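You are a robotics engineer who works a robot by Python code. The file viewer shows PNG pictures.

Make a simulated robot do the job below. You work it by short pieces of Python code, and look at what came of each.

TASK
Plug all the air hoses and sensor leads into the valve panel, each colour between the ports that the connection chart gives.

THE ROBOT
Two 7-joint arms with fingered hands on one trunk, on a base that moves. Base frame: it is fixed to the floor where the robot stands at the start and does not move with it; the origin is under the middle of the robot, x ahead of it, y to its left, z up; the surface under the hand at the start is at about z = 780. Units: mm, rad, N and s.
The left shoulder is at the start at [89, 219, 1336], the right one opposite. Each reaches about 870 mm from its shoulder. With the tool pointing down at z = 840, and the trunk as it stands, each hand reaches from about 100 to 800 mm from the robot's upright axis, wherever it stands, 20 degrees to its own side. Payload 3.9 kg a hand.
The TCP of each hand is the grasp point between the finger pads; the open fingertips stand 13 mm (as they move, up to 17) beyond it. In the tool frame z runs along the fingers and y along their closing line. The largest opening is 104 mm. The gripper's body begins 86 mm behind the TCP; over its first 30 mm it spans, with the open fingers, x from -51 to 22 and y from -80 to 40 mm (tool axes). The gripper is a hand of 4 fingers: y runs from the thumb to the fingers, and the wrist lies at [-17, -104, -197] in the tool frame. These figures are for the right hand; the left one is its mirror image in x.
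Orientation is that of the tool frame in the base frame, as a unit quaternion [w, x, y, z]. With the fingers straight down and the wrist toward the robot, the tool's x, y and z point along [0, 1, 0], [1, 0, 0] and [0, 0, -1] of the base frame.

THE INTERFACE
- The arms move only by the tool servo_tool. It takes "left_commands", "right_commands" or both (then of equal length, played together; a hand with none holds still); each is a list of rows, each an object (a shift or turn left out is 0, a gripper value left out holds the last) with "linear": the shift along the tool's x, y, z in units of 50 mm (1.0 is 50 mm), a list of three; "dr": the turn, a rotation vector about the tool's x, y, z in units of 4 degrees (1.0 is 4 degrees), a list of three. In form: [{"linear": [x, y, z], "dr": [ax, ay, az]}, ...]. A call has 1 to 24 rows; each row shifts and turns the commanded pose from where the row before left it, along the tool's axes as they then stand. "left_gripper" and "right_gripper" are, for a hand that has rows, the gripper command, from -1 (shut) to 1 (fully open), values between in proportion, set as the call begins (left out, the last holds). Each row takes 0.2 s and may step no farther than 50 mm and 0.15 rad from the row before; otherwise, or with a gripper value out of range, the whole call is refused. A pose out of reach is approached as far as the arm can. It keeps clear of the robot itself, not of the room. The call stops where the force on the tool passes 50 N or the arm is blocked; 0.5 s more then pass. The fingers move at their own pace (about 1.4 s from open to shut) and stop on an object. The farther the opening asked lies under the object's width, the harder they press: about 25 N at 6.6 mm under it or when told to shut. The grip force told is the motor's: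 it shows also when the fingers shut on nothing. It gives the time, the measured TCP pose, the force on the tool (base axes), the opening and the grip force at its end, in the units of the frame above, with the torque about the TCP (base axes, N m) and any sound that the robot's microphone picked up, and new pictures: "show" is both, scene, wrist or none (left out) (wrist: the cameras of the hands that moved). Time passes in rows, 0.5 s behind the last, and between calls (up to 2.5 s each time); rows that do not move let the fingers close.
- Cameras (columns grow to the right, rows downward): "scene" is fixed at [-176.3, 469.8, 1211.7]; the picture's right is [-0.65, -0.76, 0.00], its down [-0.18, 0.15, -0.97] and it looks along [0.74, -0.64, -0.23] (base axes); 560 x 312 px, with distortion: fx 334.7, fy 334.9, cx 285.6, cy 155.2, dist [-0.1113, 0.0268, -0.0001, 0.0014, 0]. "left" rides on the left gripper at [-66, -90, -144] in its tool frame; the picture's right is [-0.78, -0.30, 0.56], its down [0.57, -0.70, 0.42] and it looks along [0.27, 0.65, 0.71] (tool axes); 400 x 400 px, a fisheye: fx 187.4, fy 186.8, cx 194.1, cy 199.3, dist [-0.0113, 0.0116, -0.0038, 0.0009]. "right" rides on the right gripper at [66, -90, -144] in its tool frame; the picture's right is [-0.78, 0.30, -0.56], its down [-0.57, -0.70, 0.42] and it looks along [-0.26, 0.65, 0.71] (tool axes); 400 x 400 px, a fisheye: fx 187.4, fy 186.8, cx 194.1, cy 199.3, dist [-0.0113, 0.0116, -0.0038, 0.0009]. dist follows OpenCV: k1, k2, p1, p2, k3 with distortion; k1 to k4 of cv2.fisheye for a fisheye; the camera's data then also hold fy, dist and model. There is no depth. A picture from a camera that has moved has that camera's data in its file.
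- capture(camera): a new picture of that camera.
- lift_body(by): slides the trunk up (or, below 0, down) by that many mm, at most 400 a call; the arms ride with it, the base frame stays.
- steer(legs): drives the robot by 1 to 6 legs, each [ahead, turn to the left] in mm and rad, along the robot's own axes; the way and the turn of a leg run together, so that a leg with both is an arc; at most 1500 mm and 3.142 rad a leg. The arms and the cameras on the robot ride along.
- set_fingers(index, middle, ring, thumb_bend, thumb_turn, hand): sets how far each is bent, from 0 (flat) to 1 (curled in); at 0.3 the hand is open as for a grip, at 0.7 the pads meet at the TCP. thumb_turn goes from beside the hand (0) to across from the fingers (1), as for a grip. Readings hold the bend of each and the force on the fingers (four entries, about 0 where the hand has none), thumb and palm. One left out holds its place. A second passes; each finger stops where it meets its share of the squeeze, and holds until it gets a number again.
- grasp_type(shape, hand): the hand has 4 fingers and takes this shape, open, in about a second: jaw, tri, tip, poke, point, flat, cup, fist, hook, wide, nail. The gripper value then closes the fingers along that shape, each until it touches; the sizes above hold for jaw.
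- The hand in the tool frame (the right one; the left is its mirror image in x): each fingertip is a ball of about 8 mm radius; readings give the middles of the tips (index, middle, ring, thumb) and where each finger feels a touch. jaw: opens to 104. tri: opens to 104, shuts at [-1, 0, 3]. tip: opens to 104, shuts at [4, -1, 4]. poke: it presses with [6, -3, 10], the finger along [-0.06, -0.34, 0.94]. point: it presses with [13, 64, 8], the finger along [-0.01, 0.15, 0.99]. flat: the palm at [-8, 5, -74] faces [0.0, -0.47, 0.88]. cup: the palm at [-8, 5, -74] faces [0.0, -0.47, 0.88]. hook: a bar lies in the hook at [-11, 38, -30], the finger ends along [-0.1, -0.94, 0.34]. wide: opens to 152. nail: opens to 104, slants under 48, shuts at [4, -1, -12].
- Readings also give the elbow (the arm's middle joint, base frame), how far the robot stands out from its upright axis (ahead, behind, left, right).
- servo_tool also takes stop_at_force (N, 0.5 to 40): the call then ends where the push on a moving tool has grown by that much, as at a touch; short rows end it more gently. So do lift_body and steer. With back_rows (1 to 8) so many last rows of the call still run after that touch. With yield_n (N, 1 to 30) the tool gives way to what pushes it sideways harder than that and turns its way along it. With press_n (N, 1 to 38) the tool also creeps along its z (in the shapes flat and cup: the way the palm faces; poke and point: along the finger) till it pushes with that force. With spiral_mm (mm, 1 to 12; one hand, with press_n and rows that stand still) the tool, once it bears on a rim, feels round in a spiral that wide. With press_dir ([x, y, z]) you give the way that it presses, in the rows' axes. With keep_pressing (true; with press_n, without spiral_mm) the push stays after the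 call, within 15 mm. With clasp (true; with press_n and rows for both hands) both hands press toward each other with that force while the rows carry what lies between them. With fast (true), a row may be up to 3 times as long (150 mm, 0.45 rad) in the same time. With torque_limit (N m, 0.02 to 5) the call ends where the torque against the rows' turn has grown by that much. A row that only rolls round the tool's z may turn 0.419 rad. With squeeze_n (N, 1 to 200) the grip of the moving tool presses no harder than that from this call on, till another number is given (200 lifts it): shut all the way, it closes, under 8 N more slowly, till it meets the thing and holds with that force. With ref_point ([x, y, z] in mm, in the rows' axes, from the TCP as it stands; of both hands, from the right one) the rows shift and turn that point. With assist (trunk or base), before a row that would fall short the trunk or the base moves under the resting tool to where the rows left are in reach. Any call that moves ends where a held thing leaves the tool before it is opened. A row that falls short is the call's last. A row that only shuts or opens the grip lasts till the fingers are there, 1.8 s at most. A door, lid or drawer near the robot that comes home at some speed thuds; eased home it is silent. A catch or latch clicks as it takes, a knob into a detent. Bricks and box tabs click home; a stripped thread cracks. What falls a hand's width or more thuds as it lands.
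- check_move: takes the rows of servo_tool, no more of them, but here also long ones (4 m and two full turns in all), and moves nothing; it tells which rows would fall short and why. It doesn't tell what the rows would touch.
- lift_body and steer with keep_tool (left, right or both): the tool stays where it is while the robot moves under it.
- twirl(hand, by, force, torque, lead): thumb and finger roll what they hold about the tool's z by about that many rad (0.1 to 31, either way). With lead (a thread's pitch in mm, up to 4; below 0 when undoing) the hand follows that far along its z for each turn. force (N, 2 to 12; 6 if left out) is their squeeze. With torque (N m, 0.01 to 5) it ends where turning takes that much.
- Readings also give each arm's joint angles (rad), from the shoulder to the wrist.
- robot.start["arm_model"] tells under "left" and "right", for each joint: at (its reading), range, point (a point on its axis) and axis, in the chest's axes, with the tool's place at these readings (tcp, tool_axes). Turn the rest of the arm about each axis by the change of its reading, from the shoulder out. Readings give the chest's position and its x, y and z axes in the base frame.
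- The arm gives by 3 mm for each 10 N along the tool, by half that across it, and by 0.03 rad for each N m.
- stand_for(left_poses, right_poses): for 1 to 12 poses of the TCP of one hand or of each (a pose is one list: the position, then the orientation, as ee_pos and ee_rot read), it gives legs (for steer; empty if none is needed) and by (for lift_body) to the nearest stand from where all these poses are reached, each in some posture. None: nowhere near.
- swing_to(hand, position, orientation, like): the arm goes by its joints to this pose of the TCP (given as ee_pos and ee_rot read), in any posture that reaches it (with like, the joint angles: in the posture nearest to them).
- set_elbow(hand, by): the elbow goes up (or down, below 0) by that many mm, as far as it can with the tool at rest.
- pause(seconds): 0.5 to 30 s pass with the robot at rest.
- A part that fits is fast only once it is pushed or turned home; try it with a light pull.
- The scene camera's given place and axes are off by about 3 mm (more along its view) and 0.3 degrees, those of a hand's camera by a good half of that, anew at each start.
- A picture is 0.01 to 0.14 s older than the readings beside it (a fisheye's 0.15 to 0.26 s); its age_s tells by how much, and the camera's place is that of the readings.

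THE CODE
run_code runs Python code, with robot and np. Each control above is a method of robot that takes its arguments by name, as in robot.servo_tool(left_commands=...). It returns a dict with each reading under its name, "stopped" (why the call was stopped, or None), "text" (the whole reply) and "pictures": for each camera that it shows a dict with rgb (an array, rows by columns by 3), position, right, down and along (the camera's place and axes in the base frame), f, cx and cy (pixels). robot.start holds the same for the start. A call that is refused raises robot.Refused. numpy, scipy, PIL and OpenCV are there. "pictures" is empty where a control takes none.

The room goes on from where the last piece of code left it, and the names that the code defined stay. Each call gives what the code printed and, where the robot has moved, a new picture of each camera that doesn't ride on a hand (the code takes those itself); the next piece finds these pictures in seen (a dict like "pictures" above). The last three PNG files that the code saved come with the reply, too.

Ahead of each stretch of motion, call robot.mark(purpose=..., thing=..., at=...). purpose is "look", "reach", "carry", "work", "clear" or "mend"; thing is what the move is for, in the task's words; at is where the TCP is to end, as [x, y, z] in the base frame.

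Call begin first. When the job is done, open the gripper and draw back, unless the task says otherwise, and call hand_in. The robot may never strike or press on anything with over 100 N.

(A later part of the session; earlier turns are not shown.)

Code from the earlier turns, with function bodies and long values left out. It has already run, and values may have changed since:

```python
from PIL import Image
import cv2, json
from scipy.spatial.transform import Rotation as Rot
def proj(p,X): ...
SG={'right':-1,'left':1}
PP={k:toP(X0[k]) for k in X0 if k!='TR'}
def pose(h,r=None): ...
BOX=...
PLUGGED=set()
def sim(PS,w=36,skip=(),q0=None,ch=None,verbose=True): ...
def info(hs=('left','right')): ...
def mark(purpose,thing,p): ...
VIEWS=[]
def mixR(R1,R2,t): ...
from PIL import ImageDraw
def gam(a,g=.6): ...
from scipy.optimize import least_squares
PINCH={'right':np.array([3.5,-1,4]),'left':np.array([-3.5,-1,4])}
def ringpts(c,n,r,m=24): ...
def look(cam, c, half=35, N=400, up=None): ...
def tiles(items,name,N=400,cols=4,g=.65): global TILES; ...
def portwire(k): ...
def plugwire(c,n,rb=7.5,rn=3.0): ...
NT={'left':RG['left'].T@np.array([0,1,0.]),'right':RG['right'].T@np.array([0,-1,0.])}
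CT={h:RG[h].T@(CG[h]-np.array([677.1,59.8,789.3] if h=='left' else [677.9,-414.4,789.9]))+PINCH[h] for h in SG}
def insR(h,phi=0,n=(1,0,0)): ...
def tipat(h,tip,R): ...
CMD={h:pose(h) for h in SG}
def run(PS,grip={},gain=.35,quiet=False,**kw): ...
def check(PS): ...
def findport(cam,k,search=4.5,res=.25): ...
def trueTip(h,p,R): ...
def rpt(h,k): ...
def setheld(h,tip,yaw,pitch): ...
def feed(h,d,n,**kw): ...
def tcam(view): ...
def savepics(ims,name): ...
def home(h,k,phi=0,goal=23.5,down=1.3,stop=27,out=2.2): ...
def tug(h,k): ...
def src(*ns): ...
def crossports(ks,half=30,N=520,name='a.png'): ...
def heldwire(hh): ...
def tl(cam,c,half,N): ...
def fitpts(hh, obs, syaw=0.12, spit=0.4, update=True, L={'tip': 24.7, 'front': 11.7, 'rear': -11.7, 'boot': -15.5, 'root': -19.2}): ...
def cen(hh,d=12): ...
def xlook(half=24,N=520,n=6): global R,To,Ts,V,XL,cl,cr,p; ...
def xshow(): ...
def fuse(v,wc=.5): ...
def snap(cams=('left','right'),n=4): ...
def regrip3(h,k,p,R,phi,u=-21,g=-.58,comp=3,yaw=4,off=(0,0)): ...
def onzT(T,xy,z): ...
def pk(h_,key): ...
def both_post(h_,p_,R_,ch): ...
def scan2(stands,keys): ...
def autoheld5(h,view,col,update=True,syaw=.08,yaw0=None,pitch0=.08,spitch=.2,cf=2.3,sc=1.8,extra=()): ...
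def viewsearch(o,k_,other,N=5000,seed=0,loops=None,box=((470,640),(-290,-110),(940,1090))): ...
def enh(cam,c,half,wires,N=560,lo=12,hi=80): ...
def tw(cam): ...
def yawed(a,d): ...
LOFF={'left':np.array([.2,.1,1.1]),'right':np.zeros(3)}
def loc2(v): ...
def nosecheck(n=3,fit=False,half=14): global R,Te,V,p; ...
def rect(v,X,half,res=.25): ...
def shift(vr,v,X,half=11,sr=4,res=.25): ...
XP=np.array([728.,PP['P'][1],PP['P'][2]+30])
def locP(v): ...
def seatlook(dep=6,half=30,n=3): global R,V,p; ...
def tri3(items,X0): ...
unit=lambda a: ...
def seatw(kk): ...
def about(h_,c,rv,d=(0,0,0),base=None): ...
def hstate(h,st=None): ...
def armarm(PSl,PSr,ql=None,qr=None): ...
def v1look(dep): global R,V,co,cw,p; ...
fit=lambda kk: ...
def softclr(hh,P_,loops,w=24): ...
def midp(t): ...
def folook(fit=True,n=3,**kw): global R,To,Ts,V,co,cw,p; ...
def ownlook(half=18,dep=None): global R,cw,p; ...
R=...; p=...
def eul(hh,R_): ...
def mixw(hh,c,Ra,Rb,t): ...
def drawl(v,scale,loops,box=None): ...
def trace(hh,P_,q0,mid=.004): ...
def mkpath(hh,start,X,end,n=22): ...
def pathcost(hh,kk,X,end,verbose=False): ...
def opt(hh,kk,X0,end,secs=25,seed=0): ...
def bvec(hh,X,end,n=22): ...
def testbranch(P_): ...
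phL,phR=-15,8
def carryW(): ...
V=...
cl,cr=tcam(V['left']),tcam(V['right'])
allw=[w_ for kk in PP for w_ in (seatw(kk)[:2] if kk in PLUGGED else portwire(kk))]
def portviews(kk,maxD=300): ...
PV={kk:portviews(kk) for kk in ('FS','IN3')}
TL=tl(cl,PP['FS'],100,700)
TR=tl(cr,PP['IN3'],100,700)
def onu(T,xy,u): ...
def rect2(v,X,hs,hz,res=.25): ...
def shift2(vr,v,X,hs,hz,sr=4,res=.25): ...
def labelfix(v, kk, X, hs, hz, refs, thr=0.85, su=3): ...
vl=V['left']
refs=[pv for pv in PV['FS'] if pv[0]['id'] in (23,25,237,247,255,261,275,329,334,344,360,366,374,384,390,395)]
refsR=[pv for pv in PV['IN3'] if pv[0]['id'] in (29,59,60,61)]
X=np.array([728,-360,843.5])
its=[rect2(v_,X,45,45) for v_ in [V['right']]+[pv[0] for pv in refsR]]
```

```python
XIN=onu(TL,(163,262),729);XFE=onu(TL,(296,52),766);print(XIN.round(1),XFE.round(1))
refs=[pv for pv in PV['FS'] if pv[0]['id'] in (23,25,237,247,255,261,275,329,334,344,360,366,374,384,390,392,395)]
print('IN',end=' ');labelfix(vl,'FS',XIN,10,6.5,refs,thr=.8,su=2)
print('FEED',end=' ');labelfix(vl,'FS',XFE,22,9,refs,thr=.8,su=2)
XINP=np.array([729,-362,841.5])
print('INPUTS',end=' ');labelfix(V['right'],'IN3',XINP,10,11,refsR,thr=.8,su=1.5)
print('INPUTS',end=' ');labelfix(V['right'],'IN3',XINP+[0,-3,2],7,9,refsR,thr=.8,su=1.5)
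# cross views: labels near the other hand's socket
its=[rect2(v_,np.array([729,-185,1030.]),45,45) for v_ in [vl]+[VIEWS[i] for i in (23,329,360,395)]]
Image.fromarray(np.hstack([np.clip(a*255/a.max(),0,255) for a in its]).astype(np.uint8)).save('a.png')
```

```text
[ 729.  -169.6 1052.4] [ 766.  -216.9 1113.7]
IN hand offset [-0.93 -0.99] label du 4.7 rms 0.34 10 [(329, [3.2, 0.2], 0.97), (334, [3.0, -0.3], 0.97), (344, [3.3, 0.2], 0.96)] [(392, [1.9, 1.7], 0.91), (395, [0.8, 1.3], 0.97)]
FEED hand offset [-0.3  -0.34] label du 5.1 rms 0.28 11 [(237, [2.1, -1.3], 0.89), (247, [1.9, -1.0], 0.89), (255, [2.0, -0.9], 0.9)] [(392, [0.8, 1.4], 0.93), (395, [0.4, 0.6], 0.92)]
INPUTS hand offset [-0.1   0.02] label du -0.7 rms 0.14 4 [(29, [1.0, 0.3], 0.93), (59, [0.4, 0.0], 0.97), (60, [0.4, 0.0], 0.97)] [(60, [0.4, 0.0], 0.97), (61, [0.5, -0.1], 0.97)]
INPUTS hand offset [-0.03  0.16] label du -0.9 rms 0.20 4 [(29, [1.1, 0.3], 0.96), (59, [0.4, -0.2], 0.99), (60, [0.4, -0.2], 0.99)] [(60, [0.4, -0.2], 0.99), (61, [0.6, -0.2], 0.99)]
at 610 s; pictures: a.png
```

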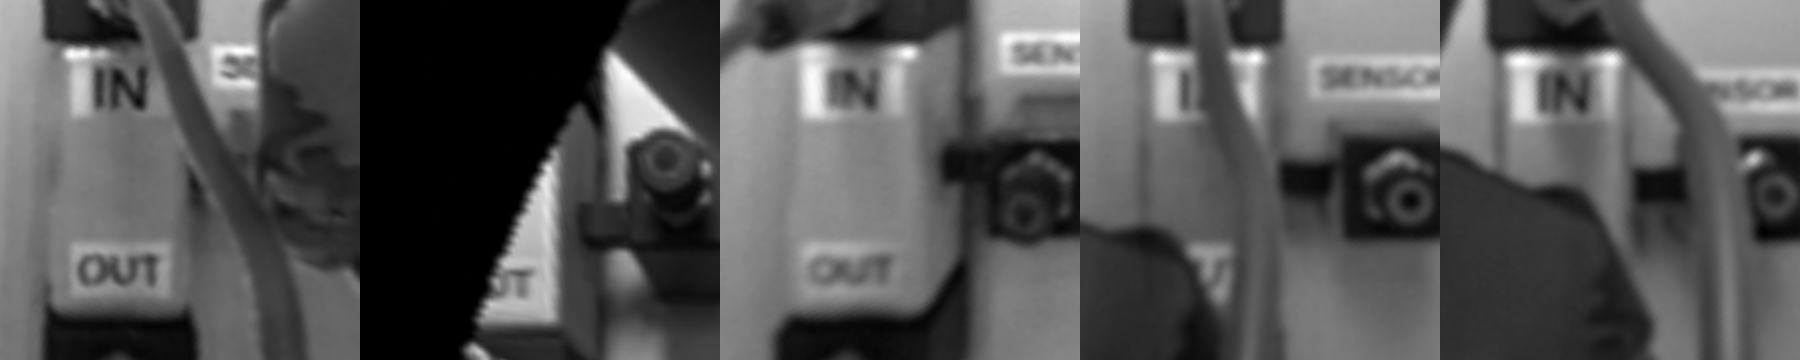

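```python
KEY={'left':'FS','right':'IN3'};PHI={'left':phL,'right':phR}
XIN=onu(TL,(163,262),734.5);XFE=onu(TL,(296,52),771);VL0=V['left'];VR0=V['right']
VL0['true']=(VL0['true'][0]+[0,-.55,-.6],VL0['true'][1]);VR0['true']=(VR0['true'][0]+[0,-.1,.1],VR0['true'][1])
XIN=onu(tl(tcam(VL0),PP['FS'],100,700),(163,262),734.5)
def locS(v):
    # tie the hand to its socket by the labels beside it
    loc2(v);ds=[]
    for vr,X,hs,hz in ([(VL0,XIN,10,6.5),(VL0,XFE,22,9)] if v['cam']=='left' else [(VR0,XINP+[0,-3,2],7,9),(VIEWS[59],XINP+[0,-3,2],7,9)]):
        s_=shift2(vr,v,X,hs,hz)
        if s_ is not None and s_[1]>.85: ds.append(-s_[0]-([.2,0] if vr['id']==59 else 0))
    print(v['cam'],'label fix',np.round(ds,1).tolist())
    if ds: v['true']=(v['true'][0]+np.r_[0,np.mean(ds,0)],v['true'][1])
    return v['true']
setheld('left',[29.3,-3.4,-2.1],-4,1.3);setheld('right',[28.8,-.3,-3.9],0,-.7)
PS={}
for hh in SG:
    p_,R_=V[hh]['true'];a,b=tipat(hh,PP[KEY[hh]]+[-4.5,0,0],mixR(R_,insR(hh,PHI[hh]),.8));e=(pose(hh)[0]-CMD[hh][0])*.6;pc,Rc=CMD[hh];Re=Rc@R_.T
    print(hh,'tip-port',(trueTip(hh,p_,R_)[0]-PP[KEY[hh]]).round(1),'turn',np.degrees(Rot.from_matrix(b@R_.T).as_rotvec()).round(1))
    PS[hh]=[(pc+(a+e-p_)*t,mixR(Rc,Re@b,t)) for t in (.3,.75,1)]
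r=run(PS,gain=0,stop_at_force=3);info()
def both(n=4,half=22):
    global V
    V=snap(('left','right'),n=n)
    for c in V: locS(V[c])
    its=[]
    for hh in ('left','right'):
        o='left' if hh=='right' else 'right';kk=KEY[hh];p_,R_=V[hh]['true'];t,n_=trueTip(hh,p_,R_);print(hh,'tip-port',(t-PP[kk]).round(1),n_.round(3),'err',(pose(hh)[0]-CMD[hh][0]).round(1))
        c_=p_+R_@CT[hh];W_=plugwire(c_,n_,7,3)[:2]+[ringpts(c_+24.7*n_,n_,3,12)]+portwire(kk)
        its+=[(tcam(V[o]),PP[kk]-[10,0,0],half,[],hh),(tcam(V[o]),PP[kk]-[10,0,0],half,W_,hh),(tcam(V[hh]),c_-6*n_,16,W_,hh)]
    tiles(its,'a.png',N=480,cols=3,g=.75)
both()
```

```text
right tip-port [-10.2   0.5   1.4] turn [-0.2 -0.7  0.5]
left tip-port [-10.4  -0.6   0.5] turn [-0.   1.5  2.6]
right end err [-0.2 -1.4  0.4] [0.17 0.38 0.14]
left end err [-2.5  2.4 -0.5] [-0.22 -0.34  0.04]
left pinch [ 676.7 -216.  1029.5] F [-0.1 -0.9  0.6] w 9.5 gf 11.1 tips [-7.6, 12.0, 3.6] [-0.5, -12.3, 3.8] ff [10.3, 0.0, 0.0, 0.0, 10.2, 0.0] q [ 0.6   0.4  -0.75  1.79  0.36 -0.96 -0.71]
right pinch [ 679.7 -396.6  877.5] F [ 0.1 -0.3  0. ] w 8.7 gf 11.8 tips [8.2, 10.0, 3.1] [1.3, -14.0, 2.0] ff [11.9, 0.0, 0.1, 0.1, 11.7, 0.1] q [ 0.83  1.12 -1.41  1.4  -2.21 -0.31  2.74]
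loc v415 [0. 0. 0. 0. 0. 0.] {} rms 0.0
left label fix [[-0.6, -0.4], [-0.5, -0.8]]
loc v416 [0. 0. 0. 0. 0. 0.] {} rms 0.0
right label fix [[1.7, 0.1], [1.4, 0.1]]
left tip-port [-6.7  2.  -0.1] [ 1.    -0.007  0.006] err [-2.5  2.4 -0.5]
right tip-port [-5.1  0.2 -0.3] [ 1.    -0.004 -0.009] err [-0.2 -1.4  0.4]
at 611 s; pictures: scene, a.png
```

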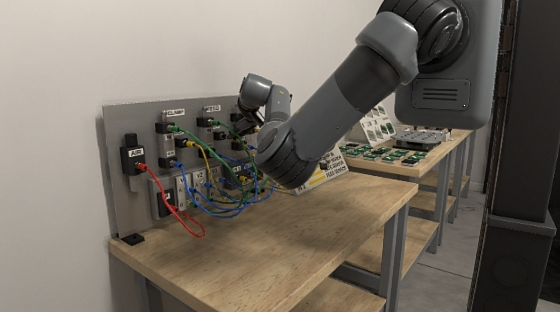

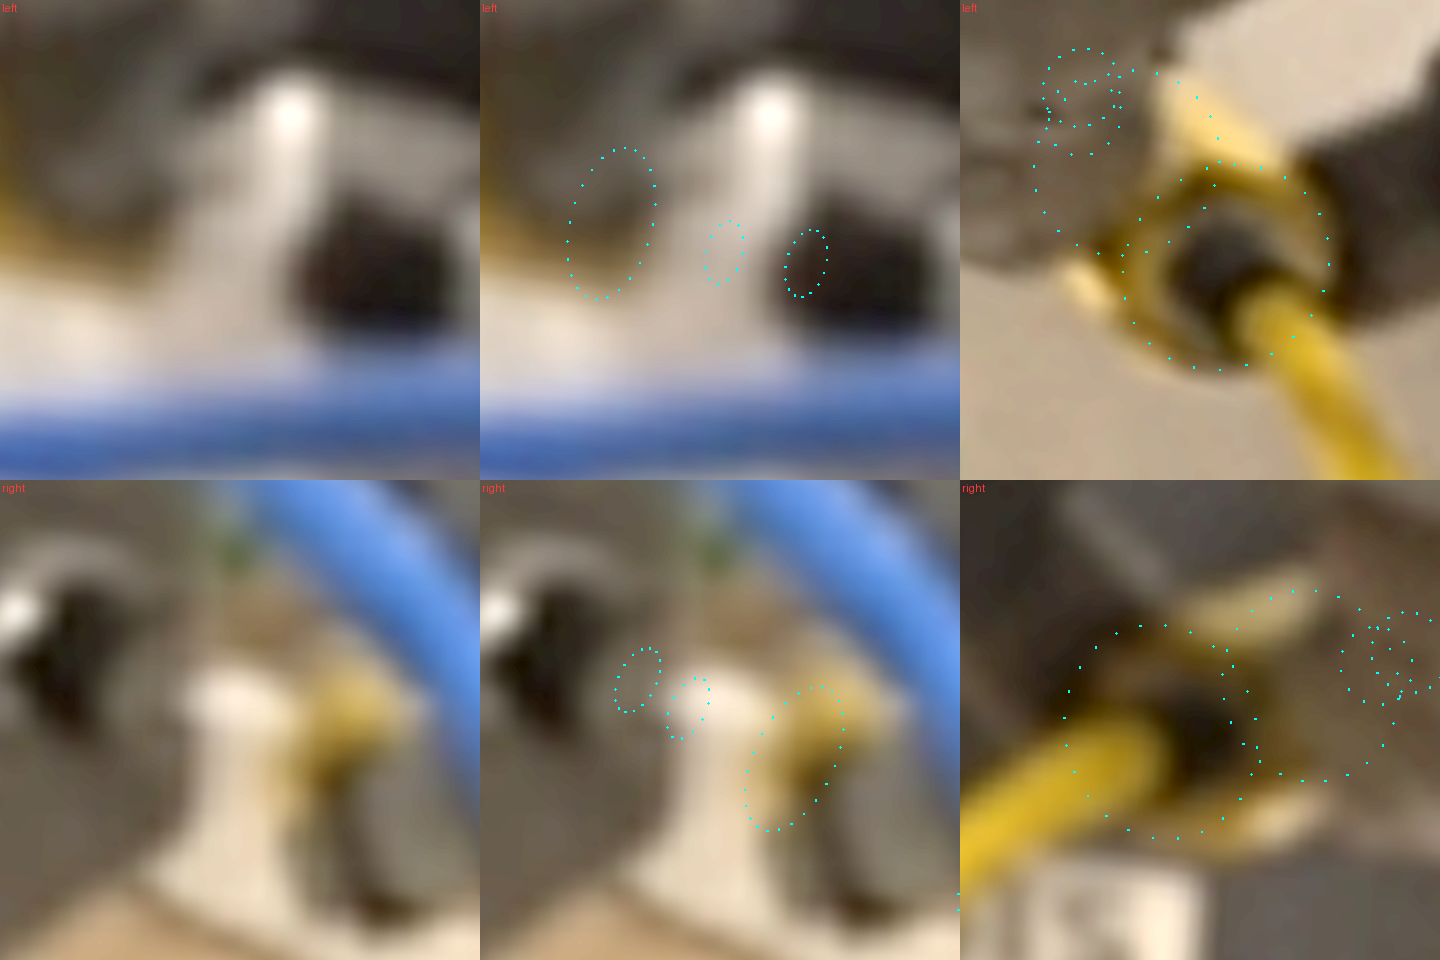

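```python
h='right';k='IN3';phi=phR
mark('work','yellow lead plug into IN 3',pose(h)[0]+[18,0,0])
r=feed(h,[13,-.1,.3],7,stop_at_force=4.5);rpt(h,k);hstate(h)
def one(half=24,n=3):
    global V,p,R
    V=snap(('left','right'),n=n)
    for c in V: locS(V[c])
    o='left' if h=='right' else 'right';p,R=V[h]['true'];t,n_=trueTip(h,p,R);print(h,'tip-port',(t-PP[k]).round(1),n_.round(3),'pinch',(p+R@PINCH[h]-PP[k]).round(1),'err',(pose(h)[0]-CMD[h][0]).round(1))
    dep=(t-PP[k])[0]-1.3;ax=[ringpts(PP[k]+[x+dep,0,0],[1,0,0],r_) for x,r_ in ((-13,7),(-36.4,7),(-44,2.5))]+portwire(k)
    tiles([(tcam(V[o]),PP[k]-[12,0,0],half,[],'side'),(tcam(V[o]),PP[k]-[12,0,0],half,ax,'axis'),(tcam(V[h]),PP[k]+[dep-30,0,0],17,ax,'axis')],'a.png',N=480,cols=3,g=.75)
one()
```

```text
>> stopped in row 6 (right hand): the force on the tool changed by as much as was asked; the commanded pose now lies on the row's line, as far along as the tool got
right tip-port (reading) [-1.  -0.9  0.1] n [ 1.    -0.005 -0.009] F [-3.9 -0.4  0.1] T [ 0.04 -0.01 -0.02] gf 20.4 ff [18.3, 0.0, 0.1, 0.0, 18.6, 0.1] touch [[6.2, 6.8, 4.3], None, None, [1.3, -7.8, 1.8]]
tips(hand) [[-1.6, 11.7, -0.6], [1.0, -13.5, 3.0]] gap 25.6 pinch-line yaw(panel) 5.5 touch(hand) [[0.1, 8.1, -0.6], [-0.7, -7.3, 1.9]] normals [[0.43, -0.9, -0.12], [-0.26, 0.97, -0.05]] handyaw -0.4
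loc v417 [0. 0. 0. 0. 0. 0.] {} rms 0.0
left label fix [[-1.2, -0.8], [-1.1, -1.2]]
loc v418 [0. 0. 0. 0. 0. 0.] {} rms 0.0
right label fix [[1.3, -1.1], [1.0, -1.1]]
right tip-port [-0.9  0.3 -1. ] [ 1.    -0.004 -0.01 ] pinch [-29.7   0.2   2.9] err [0. 0. 0.]
at 613 s; pictures: scene, a.png
```

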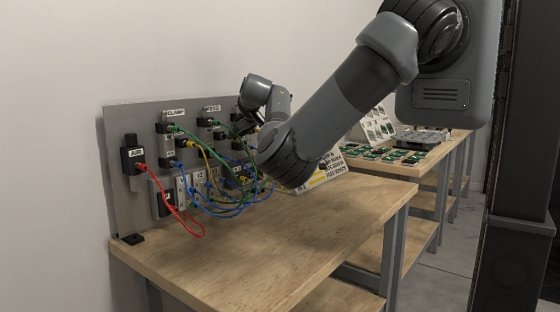

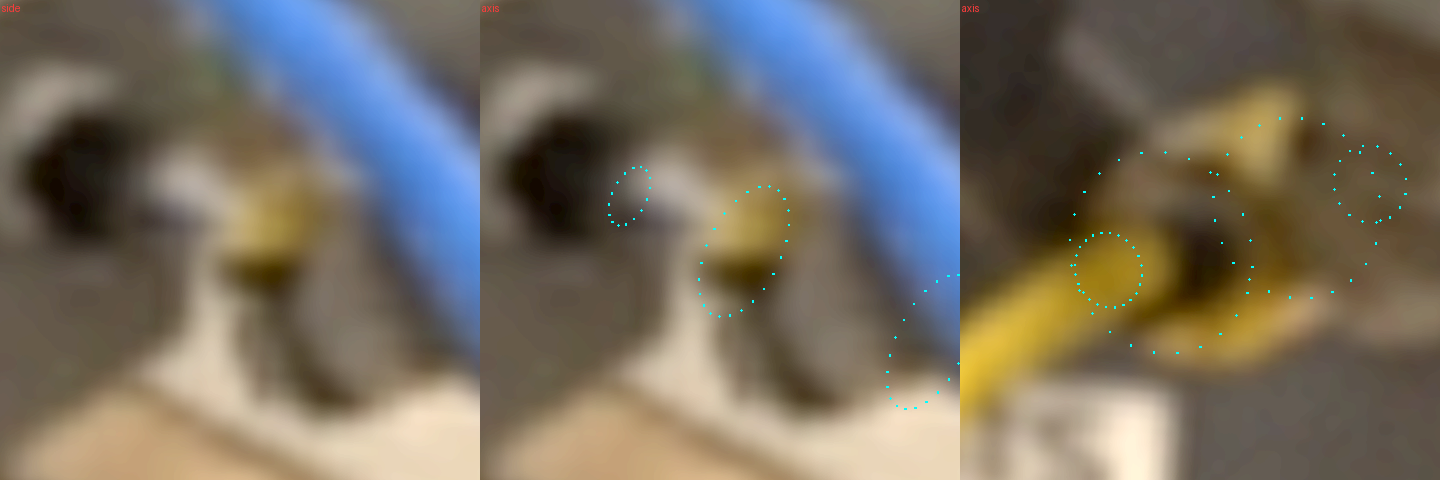

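```python
pc,Rc=CMD[h]
r=run({h:[(pc+[-3.8,.1,-.3],Rc),(pc+[-5.5,.6,-1.4],Rc),(pc+[-5.2,.9,-2.0],Rc)]},gain=0,quiet=True);rpt(h,k);hstate(h);one(n=5,half=20)
w=autoheld5(h,V[h],'Y',pitch0=0.03,update=False);savepics([w.pic(300)],'b.png')
```

```text
right tip-port (reading) [-4.6 -0.1 -1.7] n [ 1.    -0.004 -0.006] F [ 0.8 -0.5  0.1] T [-0.01 -0.02  0.  ] gf 11.4 ff [11.7, 0.1, 0.0, 0.0, 11.7, 0.0] touch [[6.1, 6.1, 4.3], None, None, [2.1, -8.9, 2.8]]
tips(hand) [[-1.6, 11.7, -0.6], [-0.3, -13.2, 1.3]] gap 25.0 pinch-line yaw(panel) 2.6 touch(hand) [[0.1, 7.4, -0.6], [-0.7, -8.1, 0.4]] normals [[0.36, -0.92, -0.13], [-0.07, 1.0, -0.03]] handyaw -0.3
loc v419 [0. 0. 0. 0. 0. 0.] {} rms 0.0
left label fix [[-0.9, -0.5], [-0.8, -0.7]]
loc v420 [0. 0. 0. 0. 0. 0.] {} rms 0.0
right label fix [[0.3, -0.2], [-0.0, -0.2]]
right tip-port [-4.5  0.  -1.8] [ 1.    -0.004 -0.007] pinch [-33.4  -0.    2. ] err [ 1.6 -0.1  0.1]
right c [ 2.8 -0.8 -3.8] yaw 4.1 pitch -3.3 roll 35 cd [ 0.4 -0.4] tip [28.7  1.  -5.3] cost 99 yaw0 -1.7 | touch [[0.1, 7.4, -0.6], [-0.7, -8.1, 0.4]] | alt [(100, [28.7, 0.3, -5.5]), (101, [28.7, 0.7, -5.0]), (101, [29.2, 0.3, -5.4]), (115, [28.0, -1.0, -3.3])]
at 614 s; pictures: scene, a.png, b.png
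```

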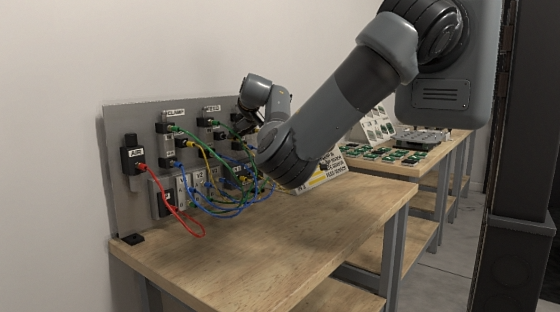

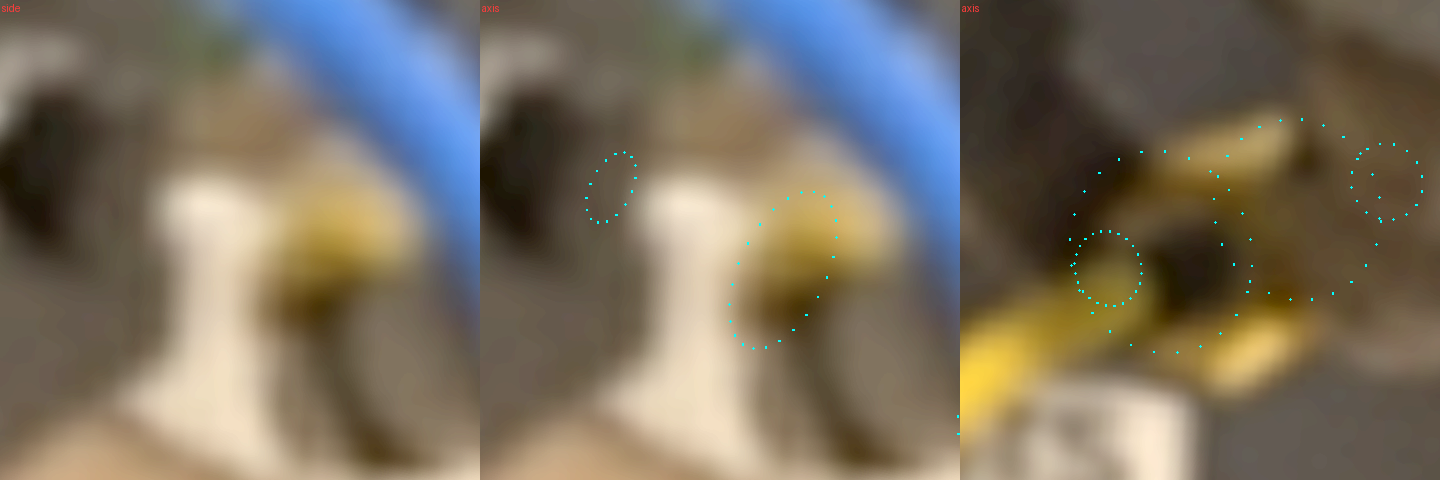

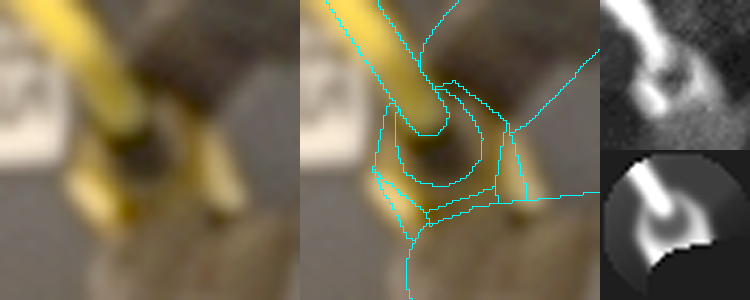

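```python
pc,Rc=CMD[h]
PS={h:[(pc+[2.0,.5,0],Rc)]+[(pc+[2+2*(i+1),.6,0],Rc) for i in range(7)]}
r=run(PS,gain=0,quiet=True,stop_at_force=4.5);rpt(h,k);hstate(h);one(n=3,half=24)
```

```text
>> stopped in row 5 (right hand): the force on the tool changed by as much as was asked; the commanded pose now lies on the row's line, as far along as the tool got
right tip-port (reading) [-0.1  1.5 -2.1] n [ 1.    -0.004 -0.009] F [-0.9  0.1  0. ] T [ 0.03 -0.01  0.  ] gf 20.0 ff [18.4, 0.0, 0.1, 0.0, 18.4, 0.1] touch [[6.2, 4.7, 4.3], None, None, [0.5, -7.8, 2.2]]
tips(hand) [[-1.0, 10.3, -1.5], [0.2, -12.5, 2.5]] gap 23.2 pinch-line yaw(panel) 2.6 touch(hand) [[-0.2, 6.1, -1.0], [0.1, -7.4, 2.2]] normals [[0.18, -0.98, -0.02], [-0.02, 1.0, 0.08]] handyaw -0.3
loc v421 [0. 0. 0. 0. 0. 0.] {} rms 0.0
left label fix [[-1.3, -0.8], [-1.2, -1.0]]
loc v422 [0. 0. 0. 0. 0. 0.] {} rms 0.0
right label fix [[0.4, -0.4], [0.1, -0.4]]
right tip-port [ 0.   1.6 -2.2] [ 1.    -0.004 -0.009] pinch [-28.8   1.5   1.6] err [0. 0. 0.]
at 615 s; pictures: scene, a.png
```

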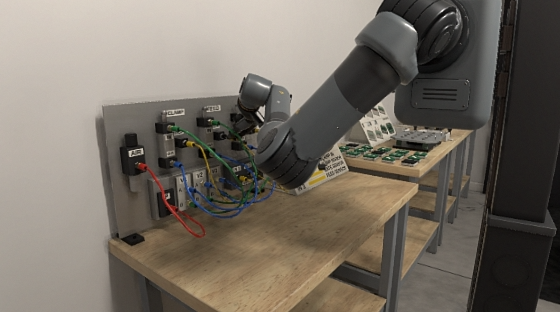

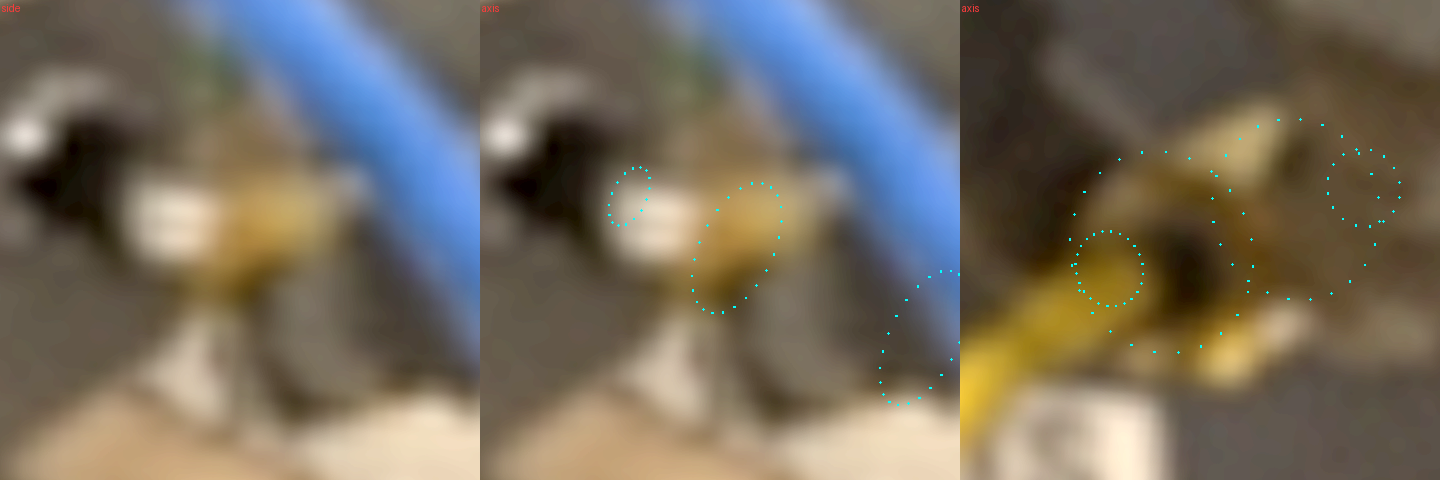

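```python
v5=snap(('right',),n=8)['right'];locS(v5)
its=[]
for v_ in (VIEWS[416],VIEWS[418],VIEWS[420],v5):
    p_,R_=v_['true'];c_=p_+R_@PINCH['right']+[-2,0,-3.5];its.append((tcam(v_),c_,16,[],str(v_['id'])))
def ytiles(its,name,N=460):
    rows=[]
    for mode in (0,1):
        row=[]
        for cam,c_,half,W_,lab in its:
            a,pr_,bk_=look(cam,c_,half,N);a=a.astype(float)
            if mode==0: im=gam(np.clip(a*255/np.percentile(a,92),0,255),.75)
            else:
                y=((a[...,0]+a[...,1])/2-a[...,2])/(a.mean(-1)+8);im=np.repeat((np.clip((y-.12)/.8,0,1)*255).astype(np.uint8)[...,None],3,-1)
            im=Image.fromarray(im);d=ImageDraw.Draw(im)
            for w_ in W_:
                xy=pr_(w_)
                for x,y in (xy if len(w_)>2 else np.linspace(xy[0],xy[-1],14)): d.ellipse([x-.9,y-.9,x+.9,y+.9],fill=(0,255,255))
            d.text((2,2),lab,fill=(255,60,60));row.append(np.array(im))
        rows.append(np.hstack(row))
    Image.fromarray(np.vstack(rows)).save(name)
ytiles(its,'a.png',N=420);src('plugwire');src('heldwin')
```

```text
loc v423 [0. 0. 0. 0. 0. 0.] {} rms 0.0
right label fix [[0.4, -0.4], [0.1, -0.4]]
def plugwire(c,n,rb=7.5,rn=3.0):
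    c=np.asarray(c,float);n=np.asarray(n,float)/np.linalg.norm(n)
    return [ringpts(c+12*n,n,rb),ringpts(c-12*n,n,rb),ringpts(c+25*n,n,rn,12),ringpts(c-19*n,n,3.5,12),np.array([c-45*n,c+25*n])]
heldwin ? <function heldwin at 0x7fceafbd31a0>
at 615 s; pictures: a.png
```

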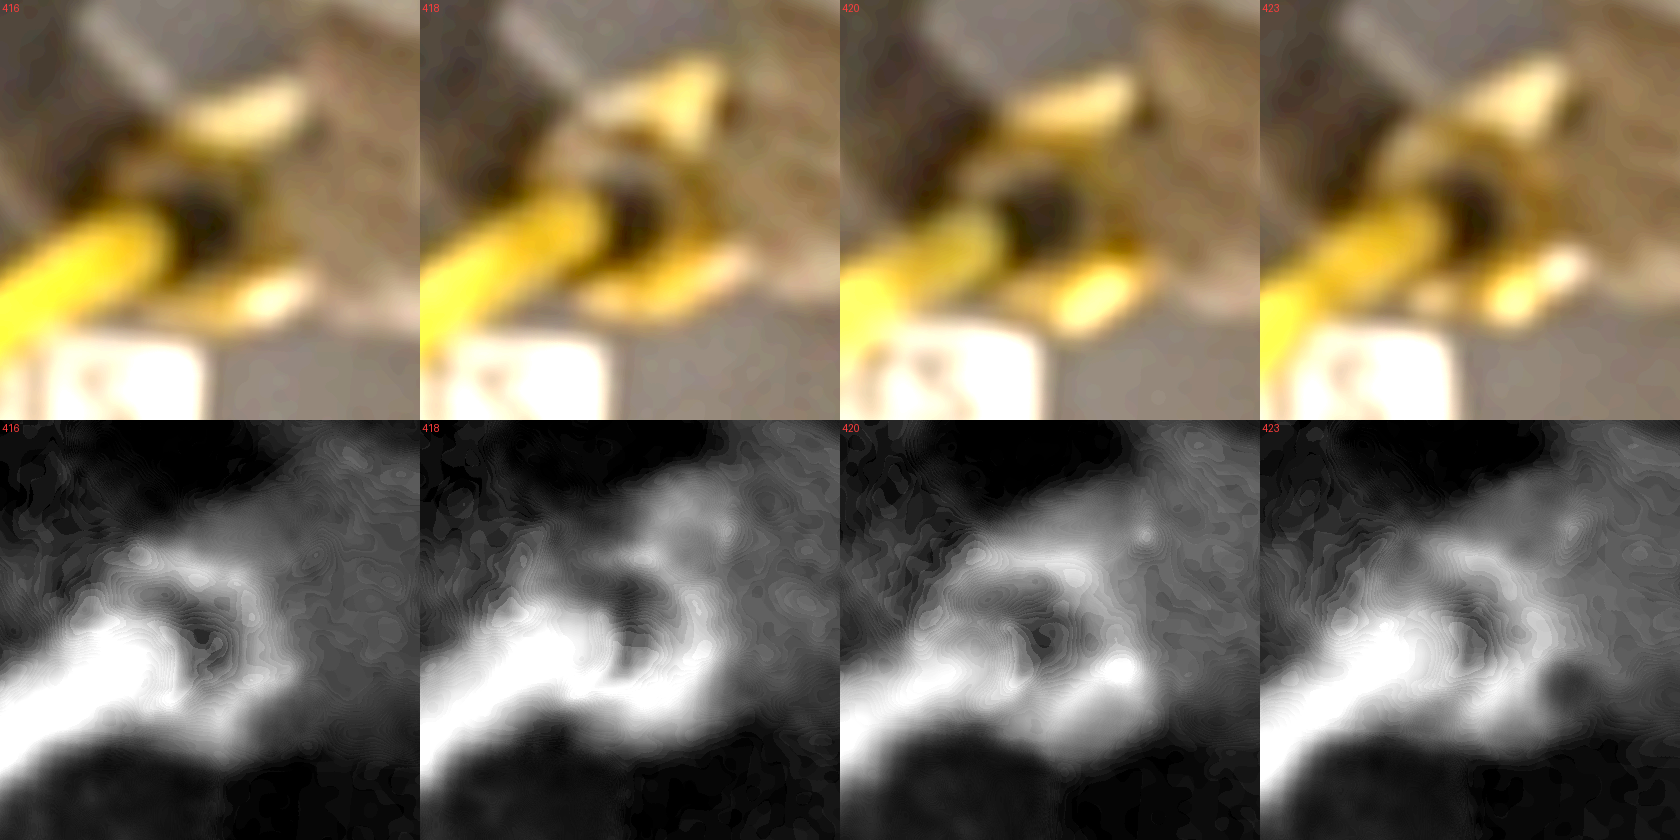

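```python
p,R=v5['true'];rear=PP[k]+[-36.3,-.3,-1.0];tp=PP[k]+[0,2.0,.4];n2=unit(tp-rear);NT[h]=R.T@n2;CT[h]=R.T@(rear+11.7*n2-p)
R2=mixR(R,insR(h,phi),.85);pc,Rc=CMD[h];Re=Rc@R.T
def aim(u,t,lat=1.):
    t0=trueTip(h,p,R)[0]-PP[k];a,b=tipat(h,PP[k]+[u,t0[1]*(1-lat),t0[2]*(1-lat)],mixR(R,R2,t));return (pc+(a-p),Re@b)
PS={h:[aim(-2,.05,.05),aim(-4,.5,.5),aim(-4,1,1)]};sim(PS,w=14,skip=(k,));check(PS)
r=run(PS,gain=0,quiet=True);rpt(h,k);hstate(h);one(n=4,half=20)
```

```text
right n 3 ikerr 0 margin (np.float64(0.26), 0, 7) q [ 0.78  1.11 -1.35  1.42 -2.12 -0.24  2.67] [('~y0', (4.1, 2, 45)), ('IN2', (23.5, 0, 1)), ('chart', (35.9, 0, 15)), ('inblk', (37.1, 0, 0))]
arm-arm (139, 2)
check: every row is in reach
right tip-port (reading) [-3.6  0.3 -0.7] n [1.    0.007 0.006] F [-0.1  0.  -0.5] T [0.   0.01 0.04] gf 11.0 ff [10.7, 0.0, 0.1, 0.1, 10.8, 0.0] touch [[7.2, 5.2, 4.6], None, None, [3.0, -9.4, 3.2]]
tips(hand) [[-0.6, 11.6, -1.6], [-1.1, -14.3, -0.1]] gap 26.0 pinch-line yaw(panel) -4.8 touch(hand) [[-0.6, 6.8, -1.8], [-1.0, -8.4, -0.6]] normals [[-0.06, -0.98, -0.18], [0.07, 1.0, 0.04]] handyaw -3.5
loc v424 [0. 0. 0. 0. 0. 0.] {} rms 0.0
left label fix [[-0.8, -0.5], [-0.8, -0.7]]
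loc v425 [0. 0. 0. 0. 0. 0.] {} rms 0.0
right label fix [[-0.0, 1.2], [-0.3, 1.2]]
right tip-port [-3.7 -0.3  0.5] [1.    0.008 0.006] pinch [-33.7   0.8   2.7] err [ 0.5  0.6 -0.8]
at 616 s; pictures: scene, a.png
```

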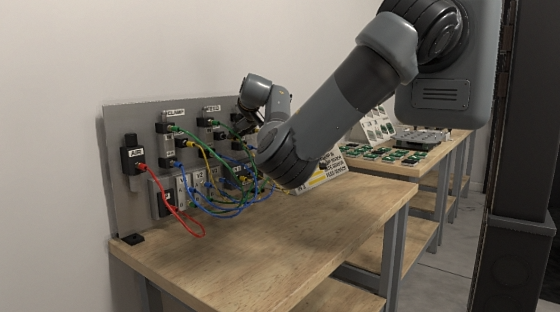

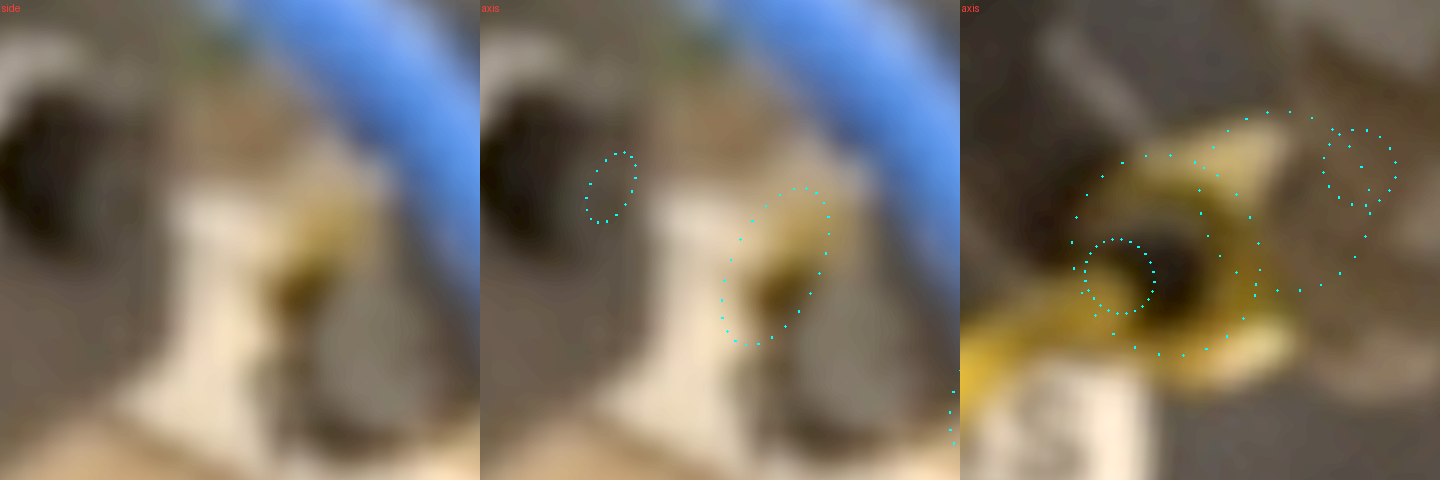

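```python
h='left';k='FS';phi=phL
V=snap(('left','right'),n=6)
for c in V: locS(V[c])
p,R=V[h]['true'];hstate(h)
w=autoheld5(h,V[h],'Y',pitch0=0.03,yaw0=-.03,cf=3.5,update=False);savepics([w.pic(330)],'b.png')
print((trueTip(h,p,R)[0]-PP[k]).round(1),trueTip(h,p,R)[1].round(3),'pinch',(p+R@PINCH[h]-PP[k]).round(1),'err',(pose(h)[0]-CMD[h][0]).round(1))
def hexwire(c,n,roll,af=6.75,L=11.7,up=(0,0,1)):
    e1=unit(np.cross(up,n));e2=np.cross(n,e1);r_=af/np.cos(np.pi/6);vs=[r_*(np.cos(a)*e1+np.sin(a)*e2) for a in np.radians(roll)+np.arange(6)*np.pi/3]
    W_=[np.array([c-L*n+vs[i],c-L*n+vs[(i+1)%6]]) for i in range(6)]+[np.array([c-L*n+v_,c+L*n+v_]) for v_ in vs]
    return W_+[ringpts(c-L*n,n,4.6,16),ringpts(c-19.2*n,n,3.6,14),ringpts(c+24.7*n,n,3,12)]
c_=p+R@CT[h];n_=R@NT[h]
tiles([(tcam(V[h]),c_-6*n_,15,[],'own'),(tcam(V[h]),c_-6*n_,15,hexwire(c_,n_,15)+portwire(k),'own'),(tcam(V['right']),c_+5*n_,30,[],'side'),(tcam(V['right']),c_+5*n_,30,plugwire(c_,n_,7,3)+portwire(k),'side')],'a.png',N=640,cols=2,g=.7)
```

```text
loc v426 [0. 0. 0. 0. 0. 0.] {} rms 0.0
left label fix [[-0.8, -0.5], [-0.8, -0.7]]
loc v427 [0. 0. 0. 0. 0. 0.] {} rms 0.0
right label fix [[-0.0, 1.2], [-0.3, 1.2]]
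tips(hand) [[-0.5, -13.5, -0.1], [0.6, 11.8, 0.2]] gap 25.3 pinch-line yaw(panel) 1.0 touch(hand) [[-0.1, -9.4, -0.4], [0.2, 5.7, 0.2]] normals [[0.04, 0.98, 0.2], [-0.0, -0.97, -0.25]] handyaw 3.7
left c [ 2.8 -1.7 -2.8] yaw -3.8 pitch 0.4 roll 32 cd [-0.8 -1.2] tip [28.7 -3.4 -2.6] cost 77 yaw0 -1.7 | touch [[-0.1, -9.4, -0.4], [0.2, 5.7, 0.2]] | alt [(77, [28.6, -2.9, -2.2]), (78, [29.1, -3.3, -2.5]), (78, [28.0, -3.4, -2.5]), (78, [29.6, -3.0, -2.5])]
[-6.7  1.6 -0.4] [ 1.    -0.008  0.005] pinch [-36.1   2.4   2.5] err [-2.5  2.3 -0.6]
at 616 s; pictures: b.png, a.png
```

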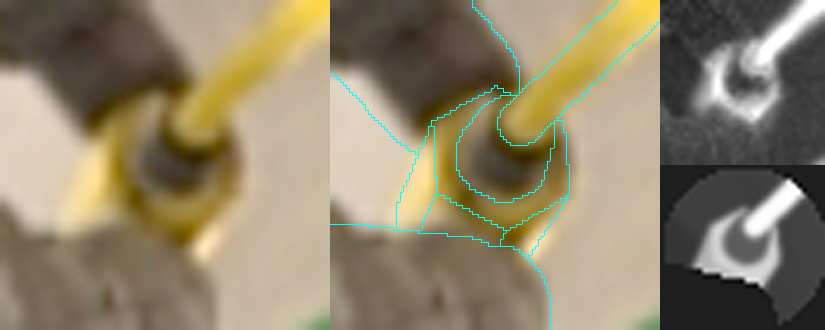

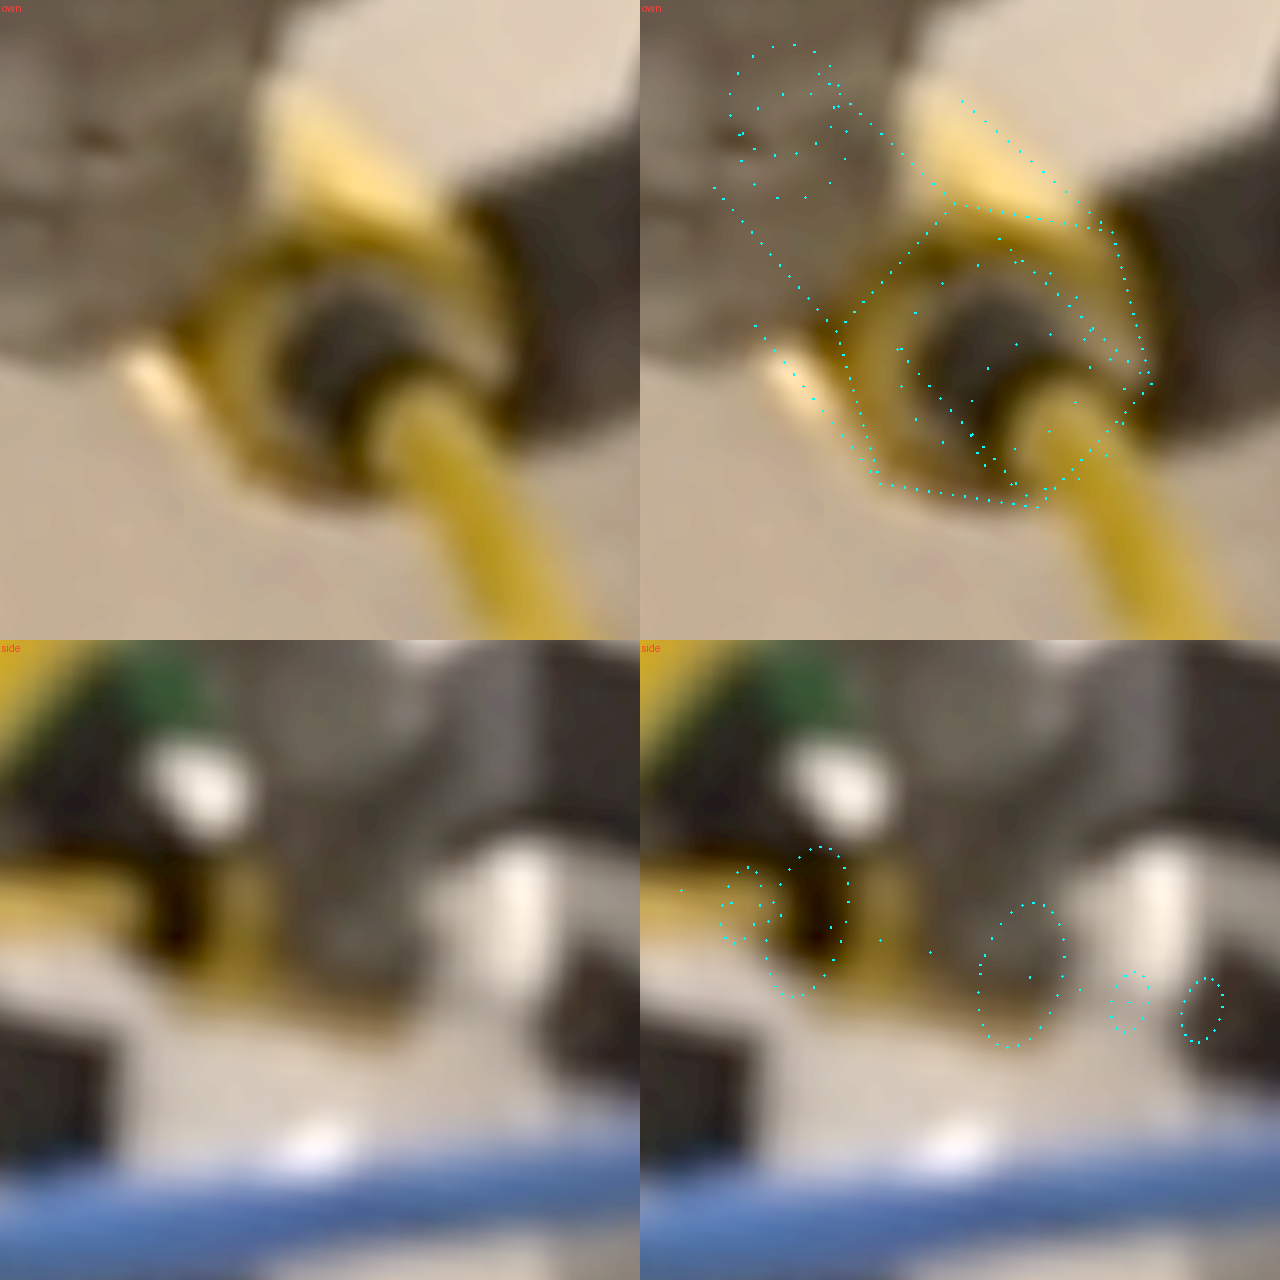

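```python
setheld('left',[29.2,-3.2,-2.3],-3.5,1.0)
mark('work','yellow lead plug into FEED SENSOR',pose(h)[0]+[20,-1,0])
r=feed(h,[3.6,-1.2,.4],3,stop_at_force=3);rpt(h,k)
def ownS(n=2):
    global p,R
    v=snap((h,),n=n)[h];p,R=locS(v);V[h]=v;t,n_=trueTip(h,p,R);print('tip-port',(t-PP[k]).round(1),n_.round(3),'pinch',(p+R@PINCH[h]-PP[k]).round(1),'err',(pose(h)[0]-CMD[h][0]).round(1))
    c_=p+R@CT[h];dep=(t-PP[k])[0]-1.3;ax=[ringpts(PP[k]+[x+dep,0,0],[1,0,0],r_) for x,r_ in ((-13,7),(-36.4,7),(-44,2.5))]+portwire(k)
    tiles([(tcam(v),c_-6*n_,15,hexwire(c_,n_,15 if h=='left' else 22),'held'),(tcam(v),c_-6*n_,15,ax,'axis')],'a.png',N=520,cols=2,g=.7)
ownS()
```

```text
left tip-port (reading) [-3.1  0.2 -1.1] n [1.    0.001 0.002] F [ 0.2 -0.1  0. ] T [ 0.02 -0.02 -0.02] gf 11.1 ff [10.2, 0.0, 0.0, 0.0, 10.2, 0.1] touch [[-6.3, 8.2, 3.7], None, None, [-1.9, -6.3, 2.9]]
loc v428 [0. 0. 0. 0. 0. 0.] {} rms 0.0
left label fix [[-0.2, -0.4], [-0.3, -0.2]]
tip-port [-2.8  0.  -0. ] [1.    0.001 0.003] pinch [-32.1   0.7   3. ] err [-1.9  1.1 -1.2]
at 618 s; pictures: scene, a.png
```

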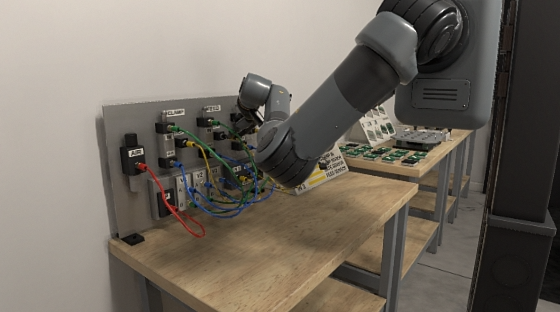

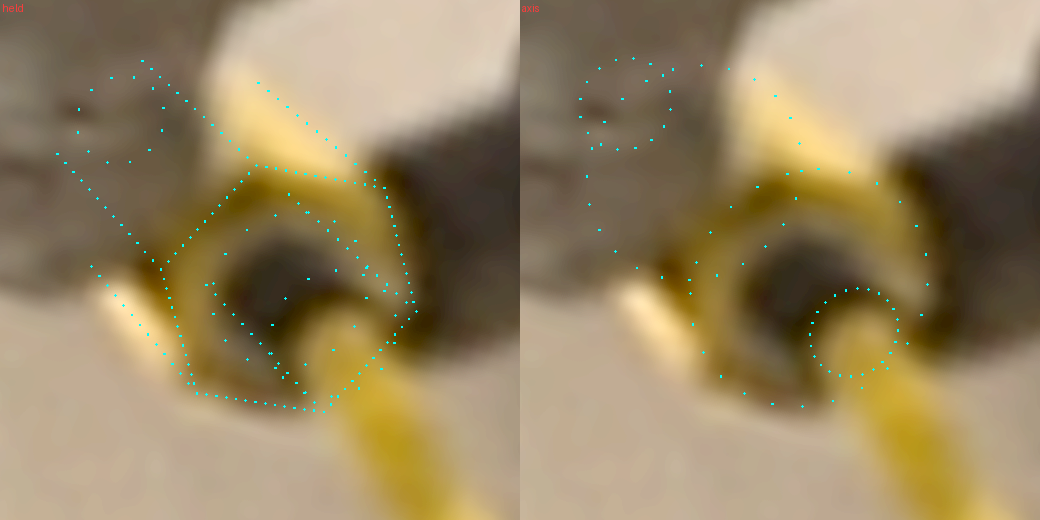

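```python
r=feed(h,[12,.2,0],6,stop_at_force=4.5);rpt(h,k);hstate(h);ownS()
```

```text
left tip-port (reading) [ 7.6  0.5 -0.2] n [1.    0.001 0.004] F [-4.9 -0.4  0.2] T [-0.03  0.03 -0.01] gf 25.4 ff [21.1, 0.0, 0.0, 0.0, 20.7, 0.0] touch [[-6.6, 8.7, 3.1], None, None, [-1.5, -5.8, 2.9]]
tips(hand) [[-0.5, -13.5, -0.1], [0.6, 10.4, 1.4]] gap 23.9 pinch-line yaw(panel) 0.8 touch(hand) [[-0.8, -10.1, 0.3], [0.3, 5.2, 1.4]] normals [[-0.12, 0.92, 0.37], [-0.01, -0.97, -0.26]] handyaw 3.7
loc v429 [0. 0. 0. 0. 0. 0.] {} rms 0.0
left label fix [[-1.0, -0.5], [-1.0, -0.5]]
tip-port [ 7.8 -0.6  0.4] [1.    0.001 0.004] pinch [-21.6   0.1   3.4] err [-3.2  1.2 -0.3]
at 619 s; pictures: scene, a.png
```

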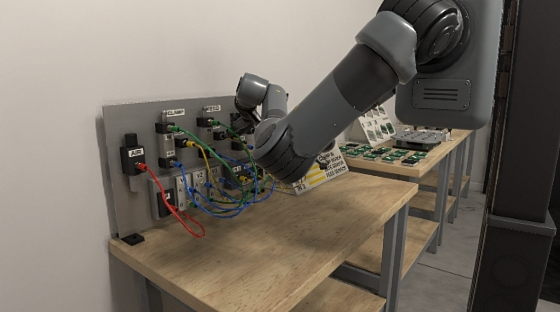

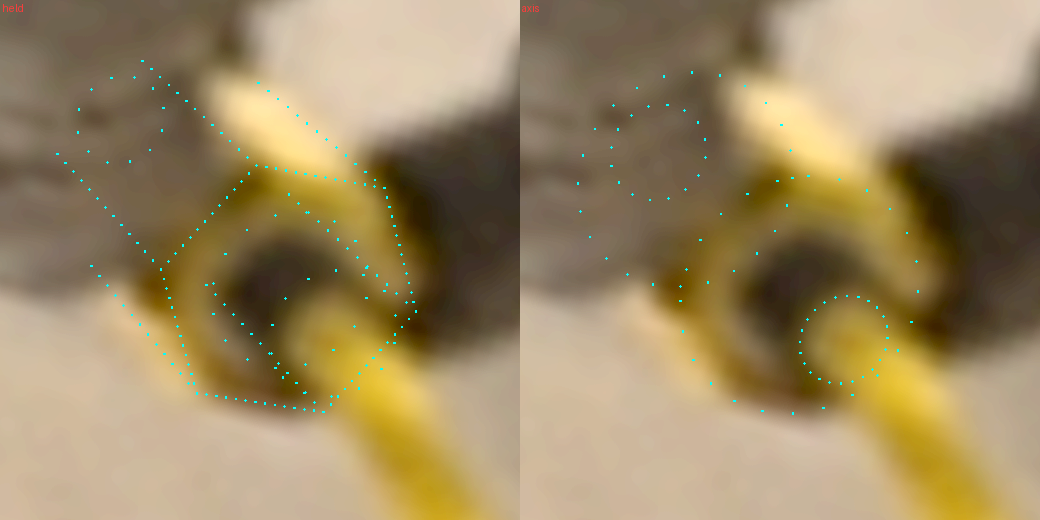

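```python
sn=home(h,k,phi,down=.8,out=1.2);print('snap',sn);hstate(h)
if sn: ok=tug(h,k);print('holds',ok)
```

```text
>> heard: snap
left tip-port (reading) [15.4 -0.9 -0.3] n [ 1.    -0.002 -0.001] F [-17.3   0.4  -0.2] T [ 0.04  0.13 -0.01] gf 24.9 ff [27.1, 0.0, 0.0, 0.1, 27.2, 0.0] touch [[-7.2, 7.4, 2.6], None, None, [-2.2, -6.2, 3.2]]
snap True
tips(hand) [[-1.1, -12.9, -0.5], [0.2, 10.7, 1.4]] gap 23.8 pinch-line yaw(panel) 0.2 touch(hand) [[-1.7, -8.9, -0.0], [-0.0, 5.5, 0.6]] normals [[-0.2, 0.91, 0.36], [0.02, -0.91, -0.4]] handyaw 3.5
left tip-port (reading) [11.8  0.9 -1.4] n [1.    0.004 0.006] F [5.2 0.3 0.7] T [-0.01 -0.06 -0.01] gf 25.5 ff [21.6, 0.1, 0.0, 0.0, 22.0, 0.1] touch [[-6.3, 8.1, 2.5], None, None, [0.4, -5.0, 2.6]]
holds True
at 622 s; pictures: scene
```

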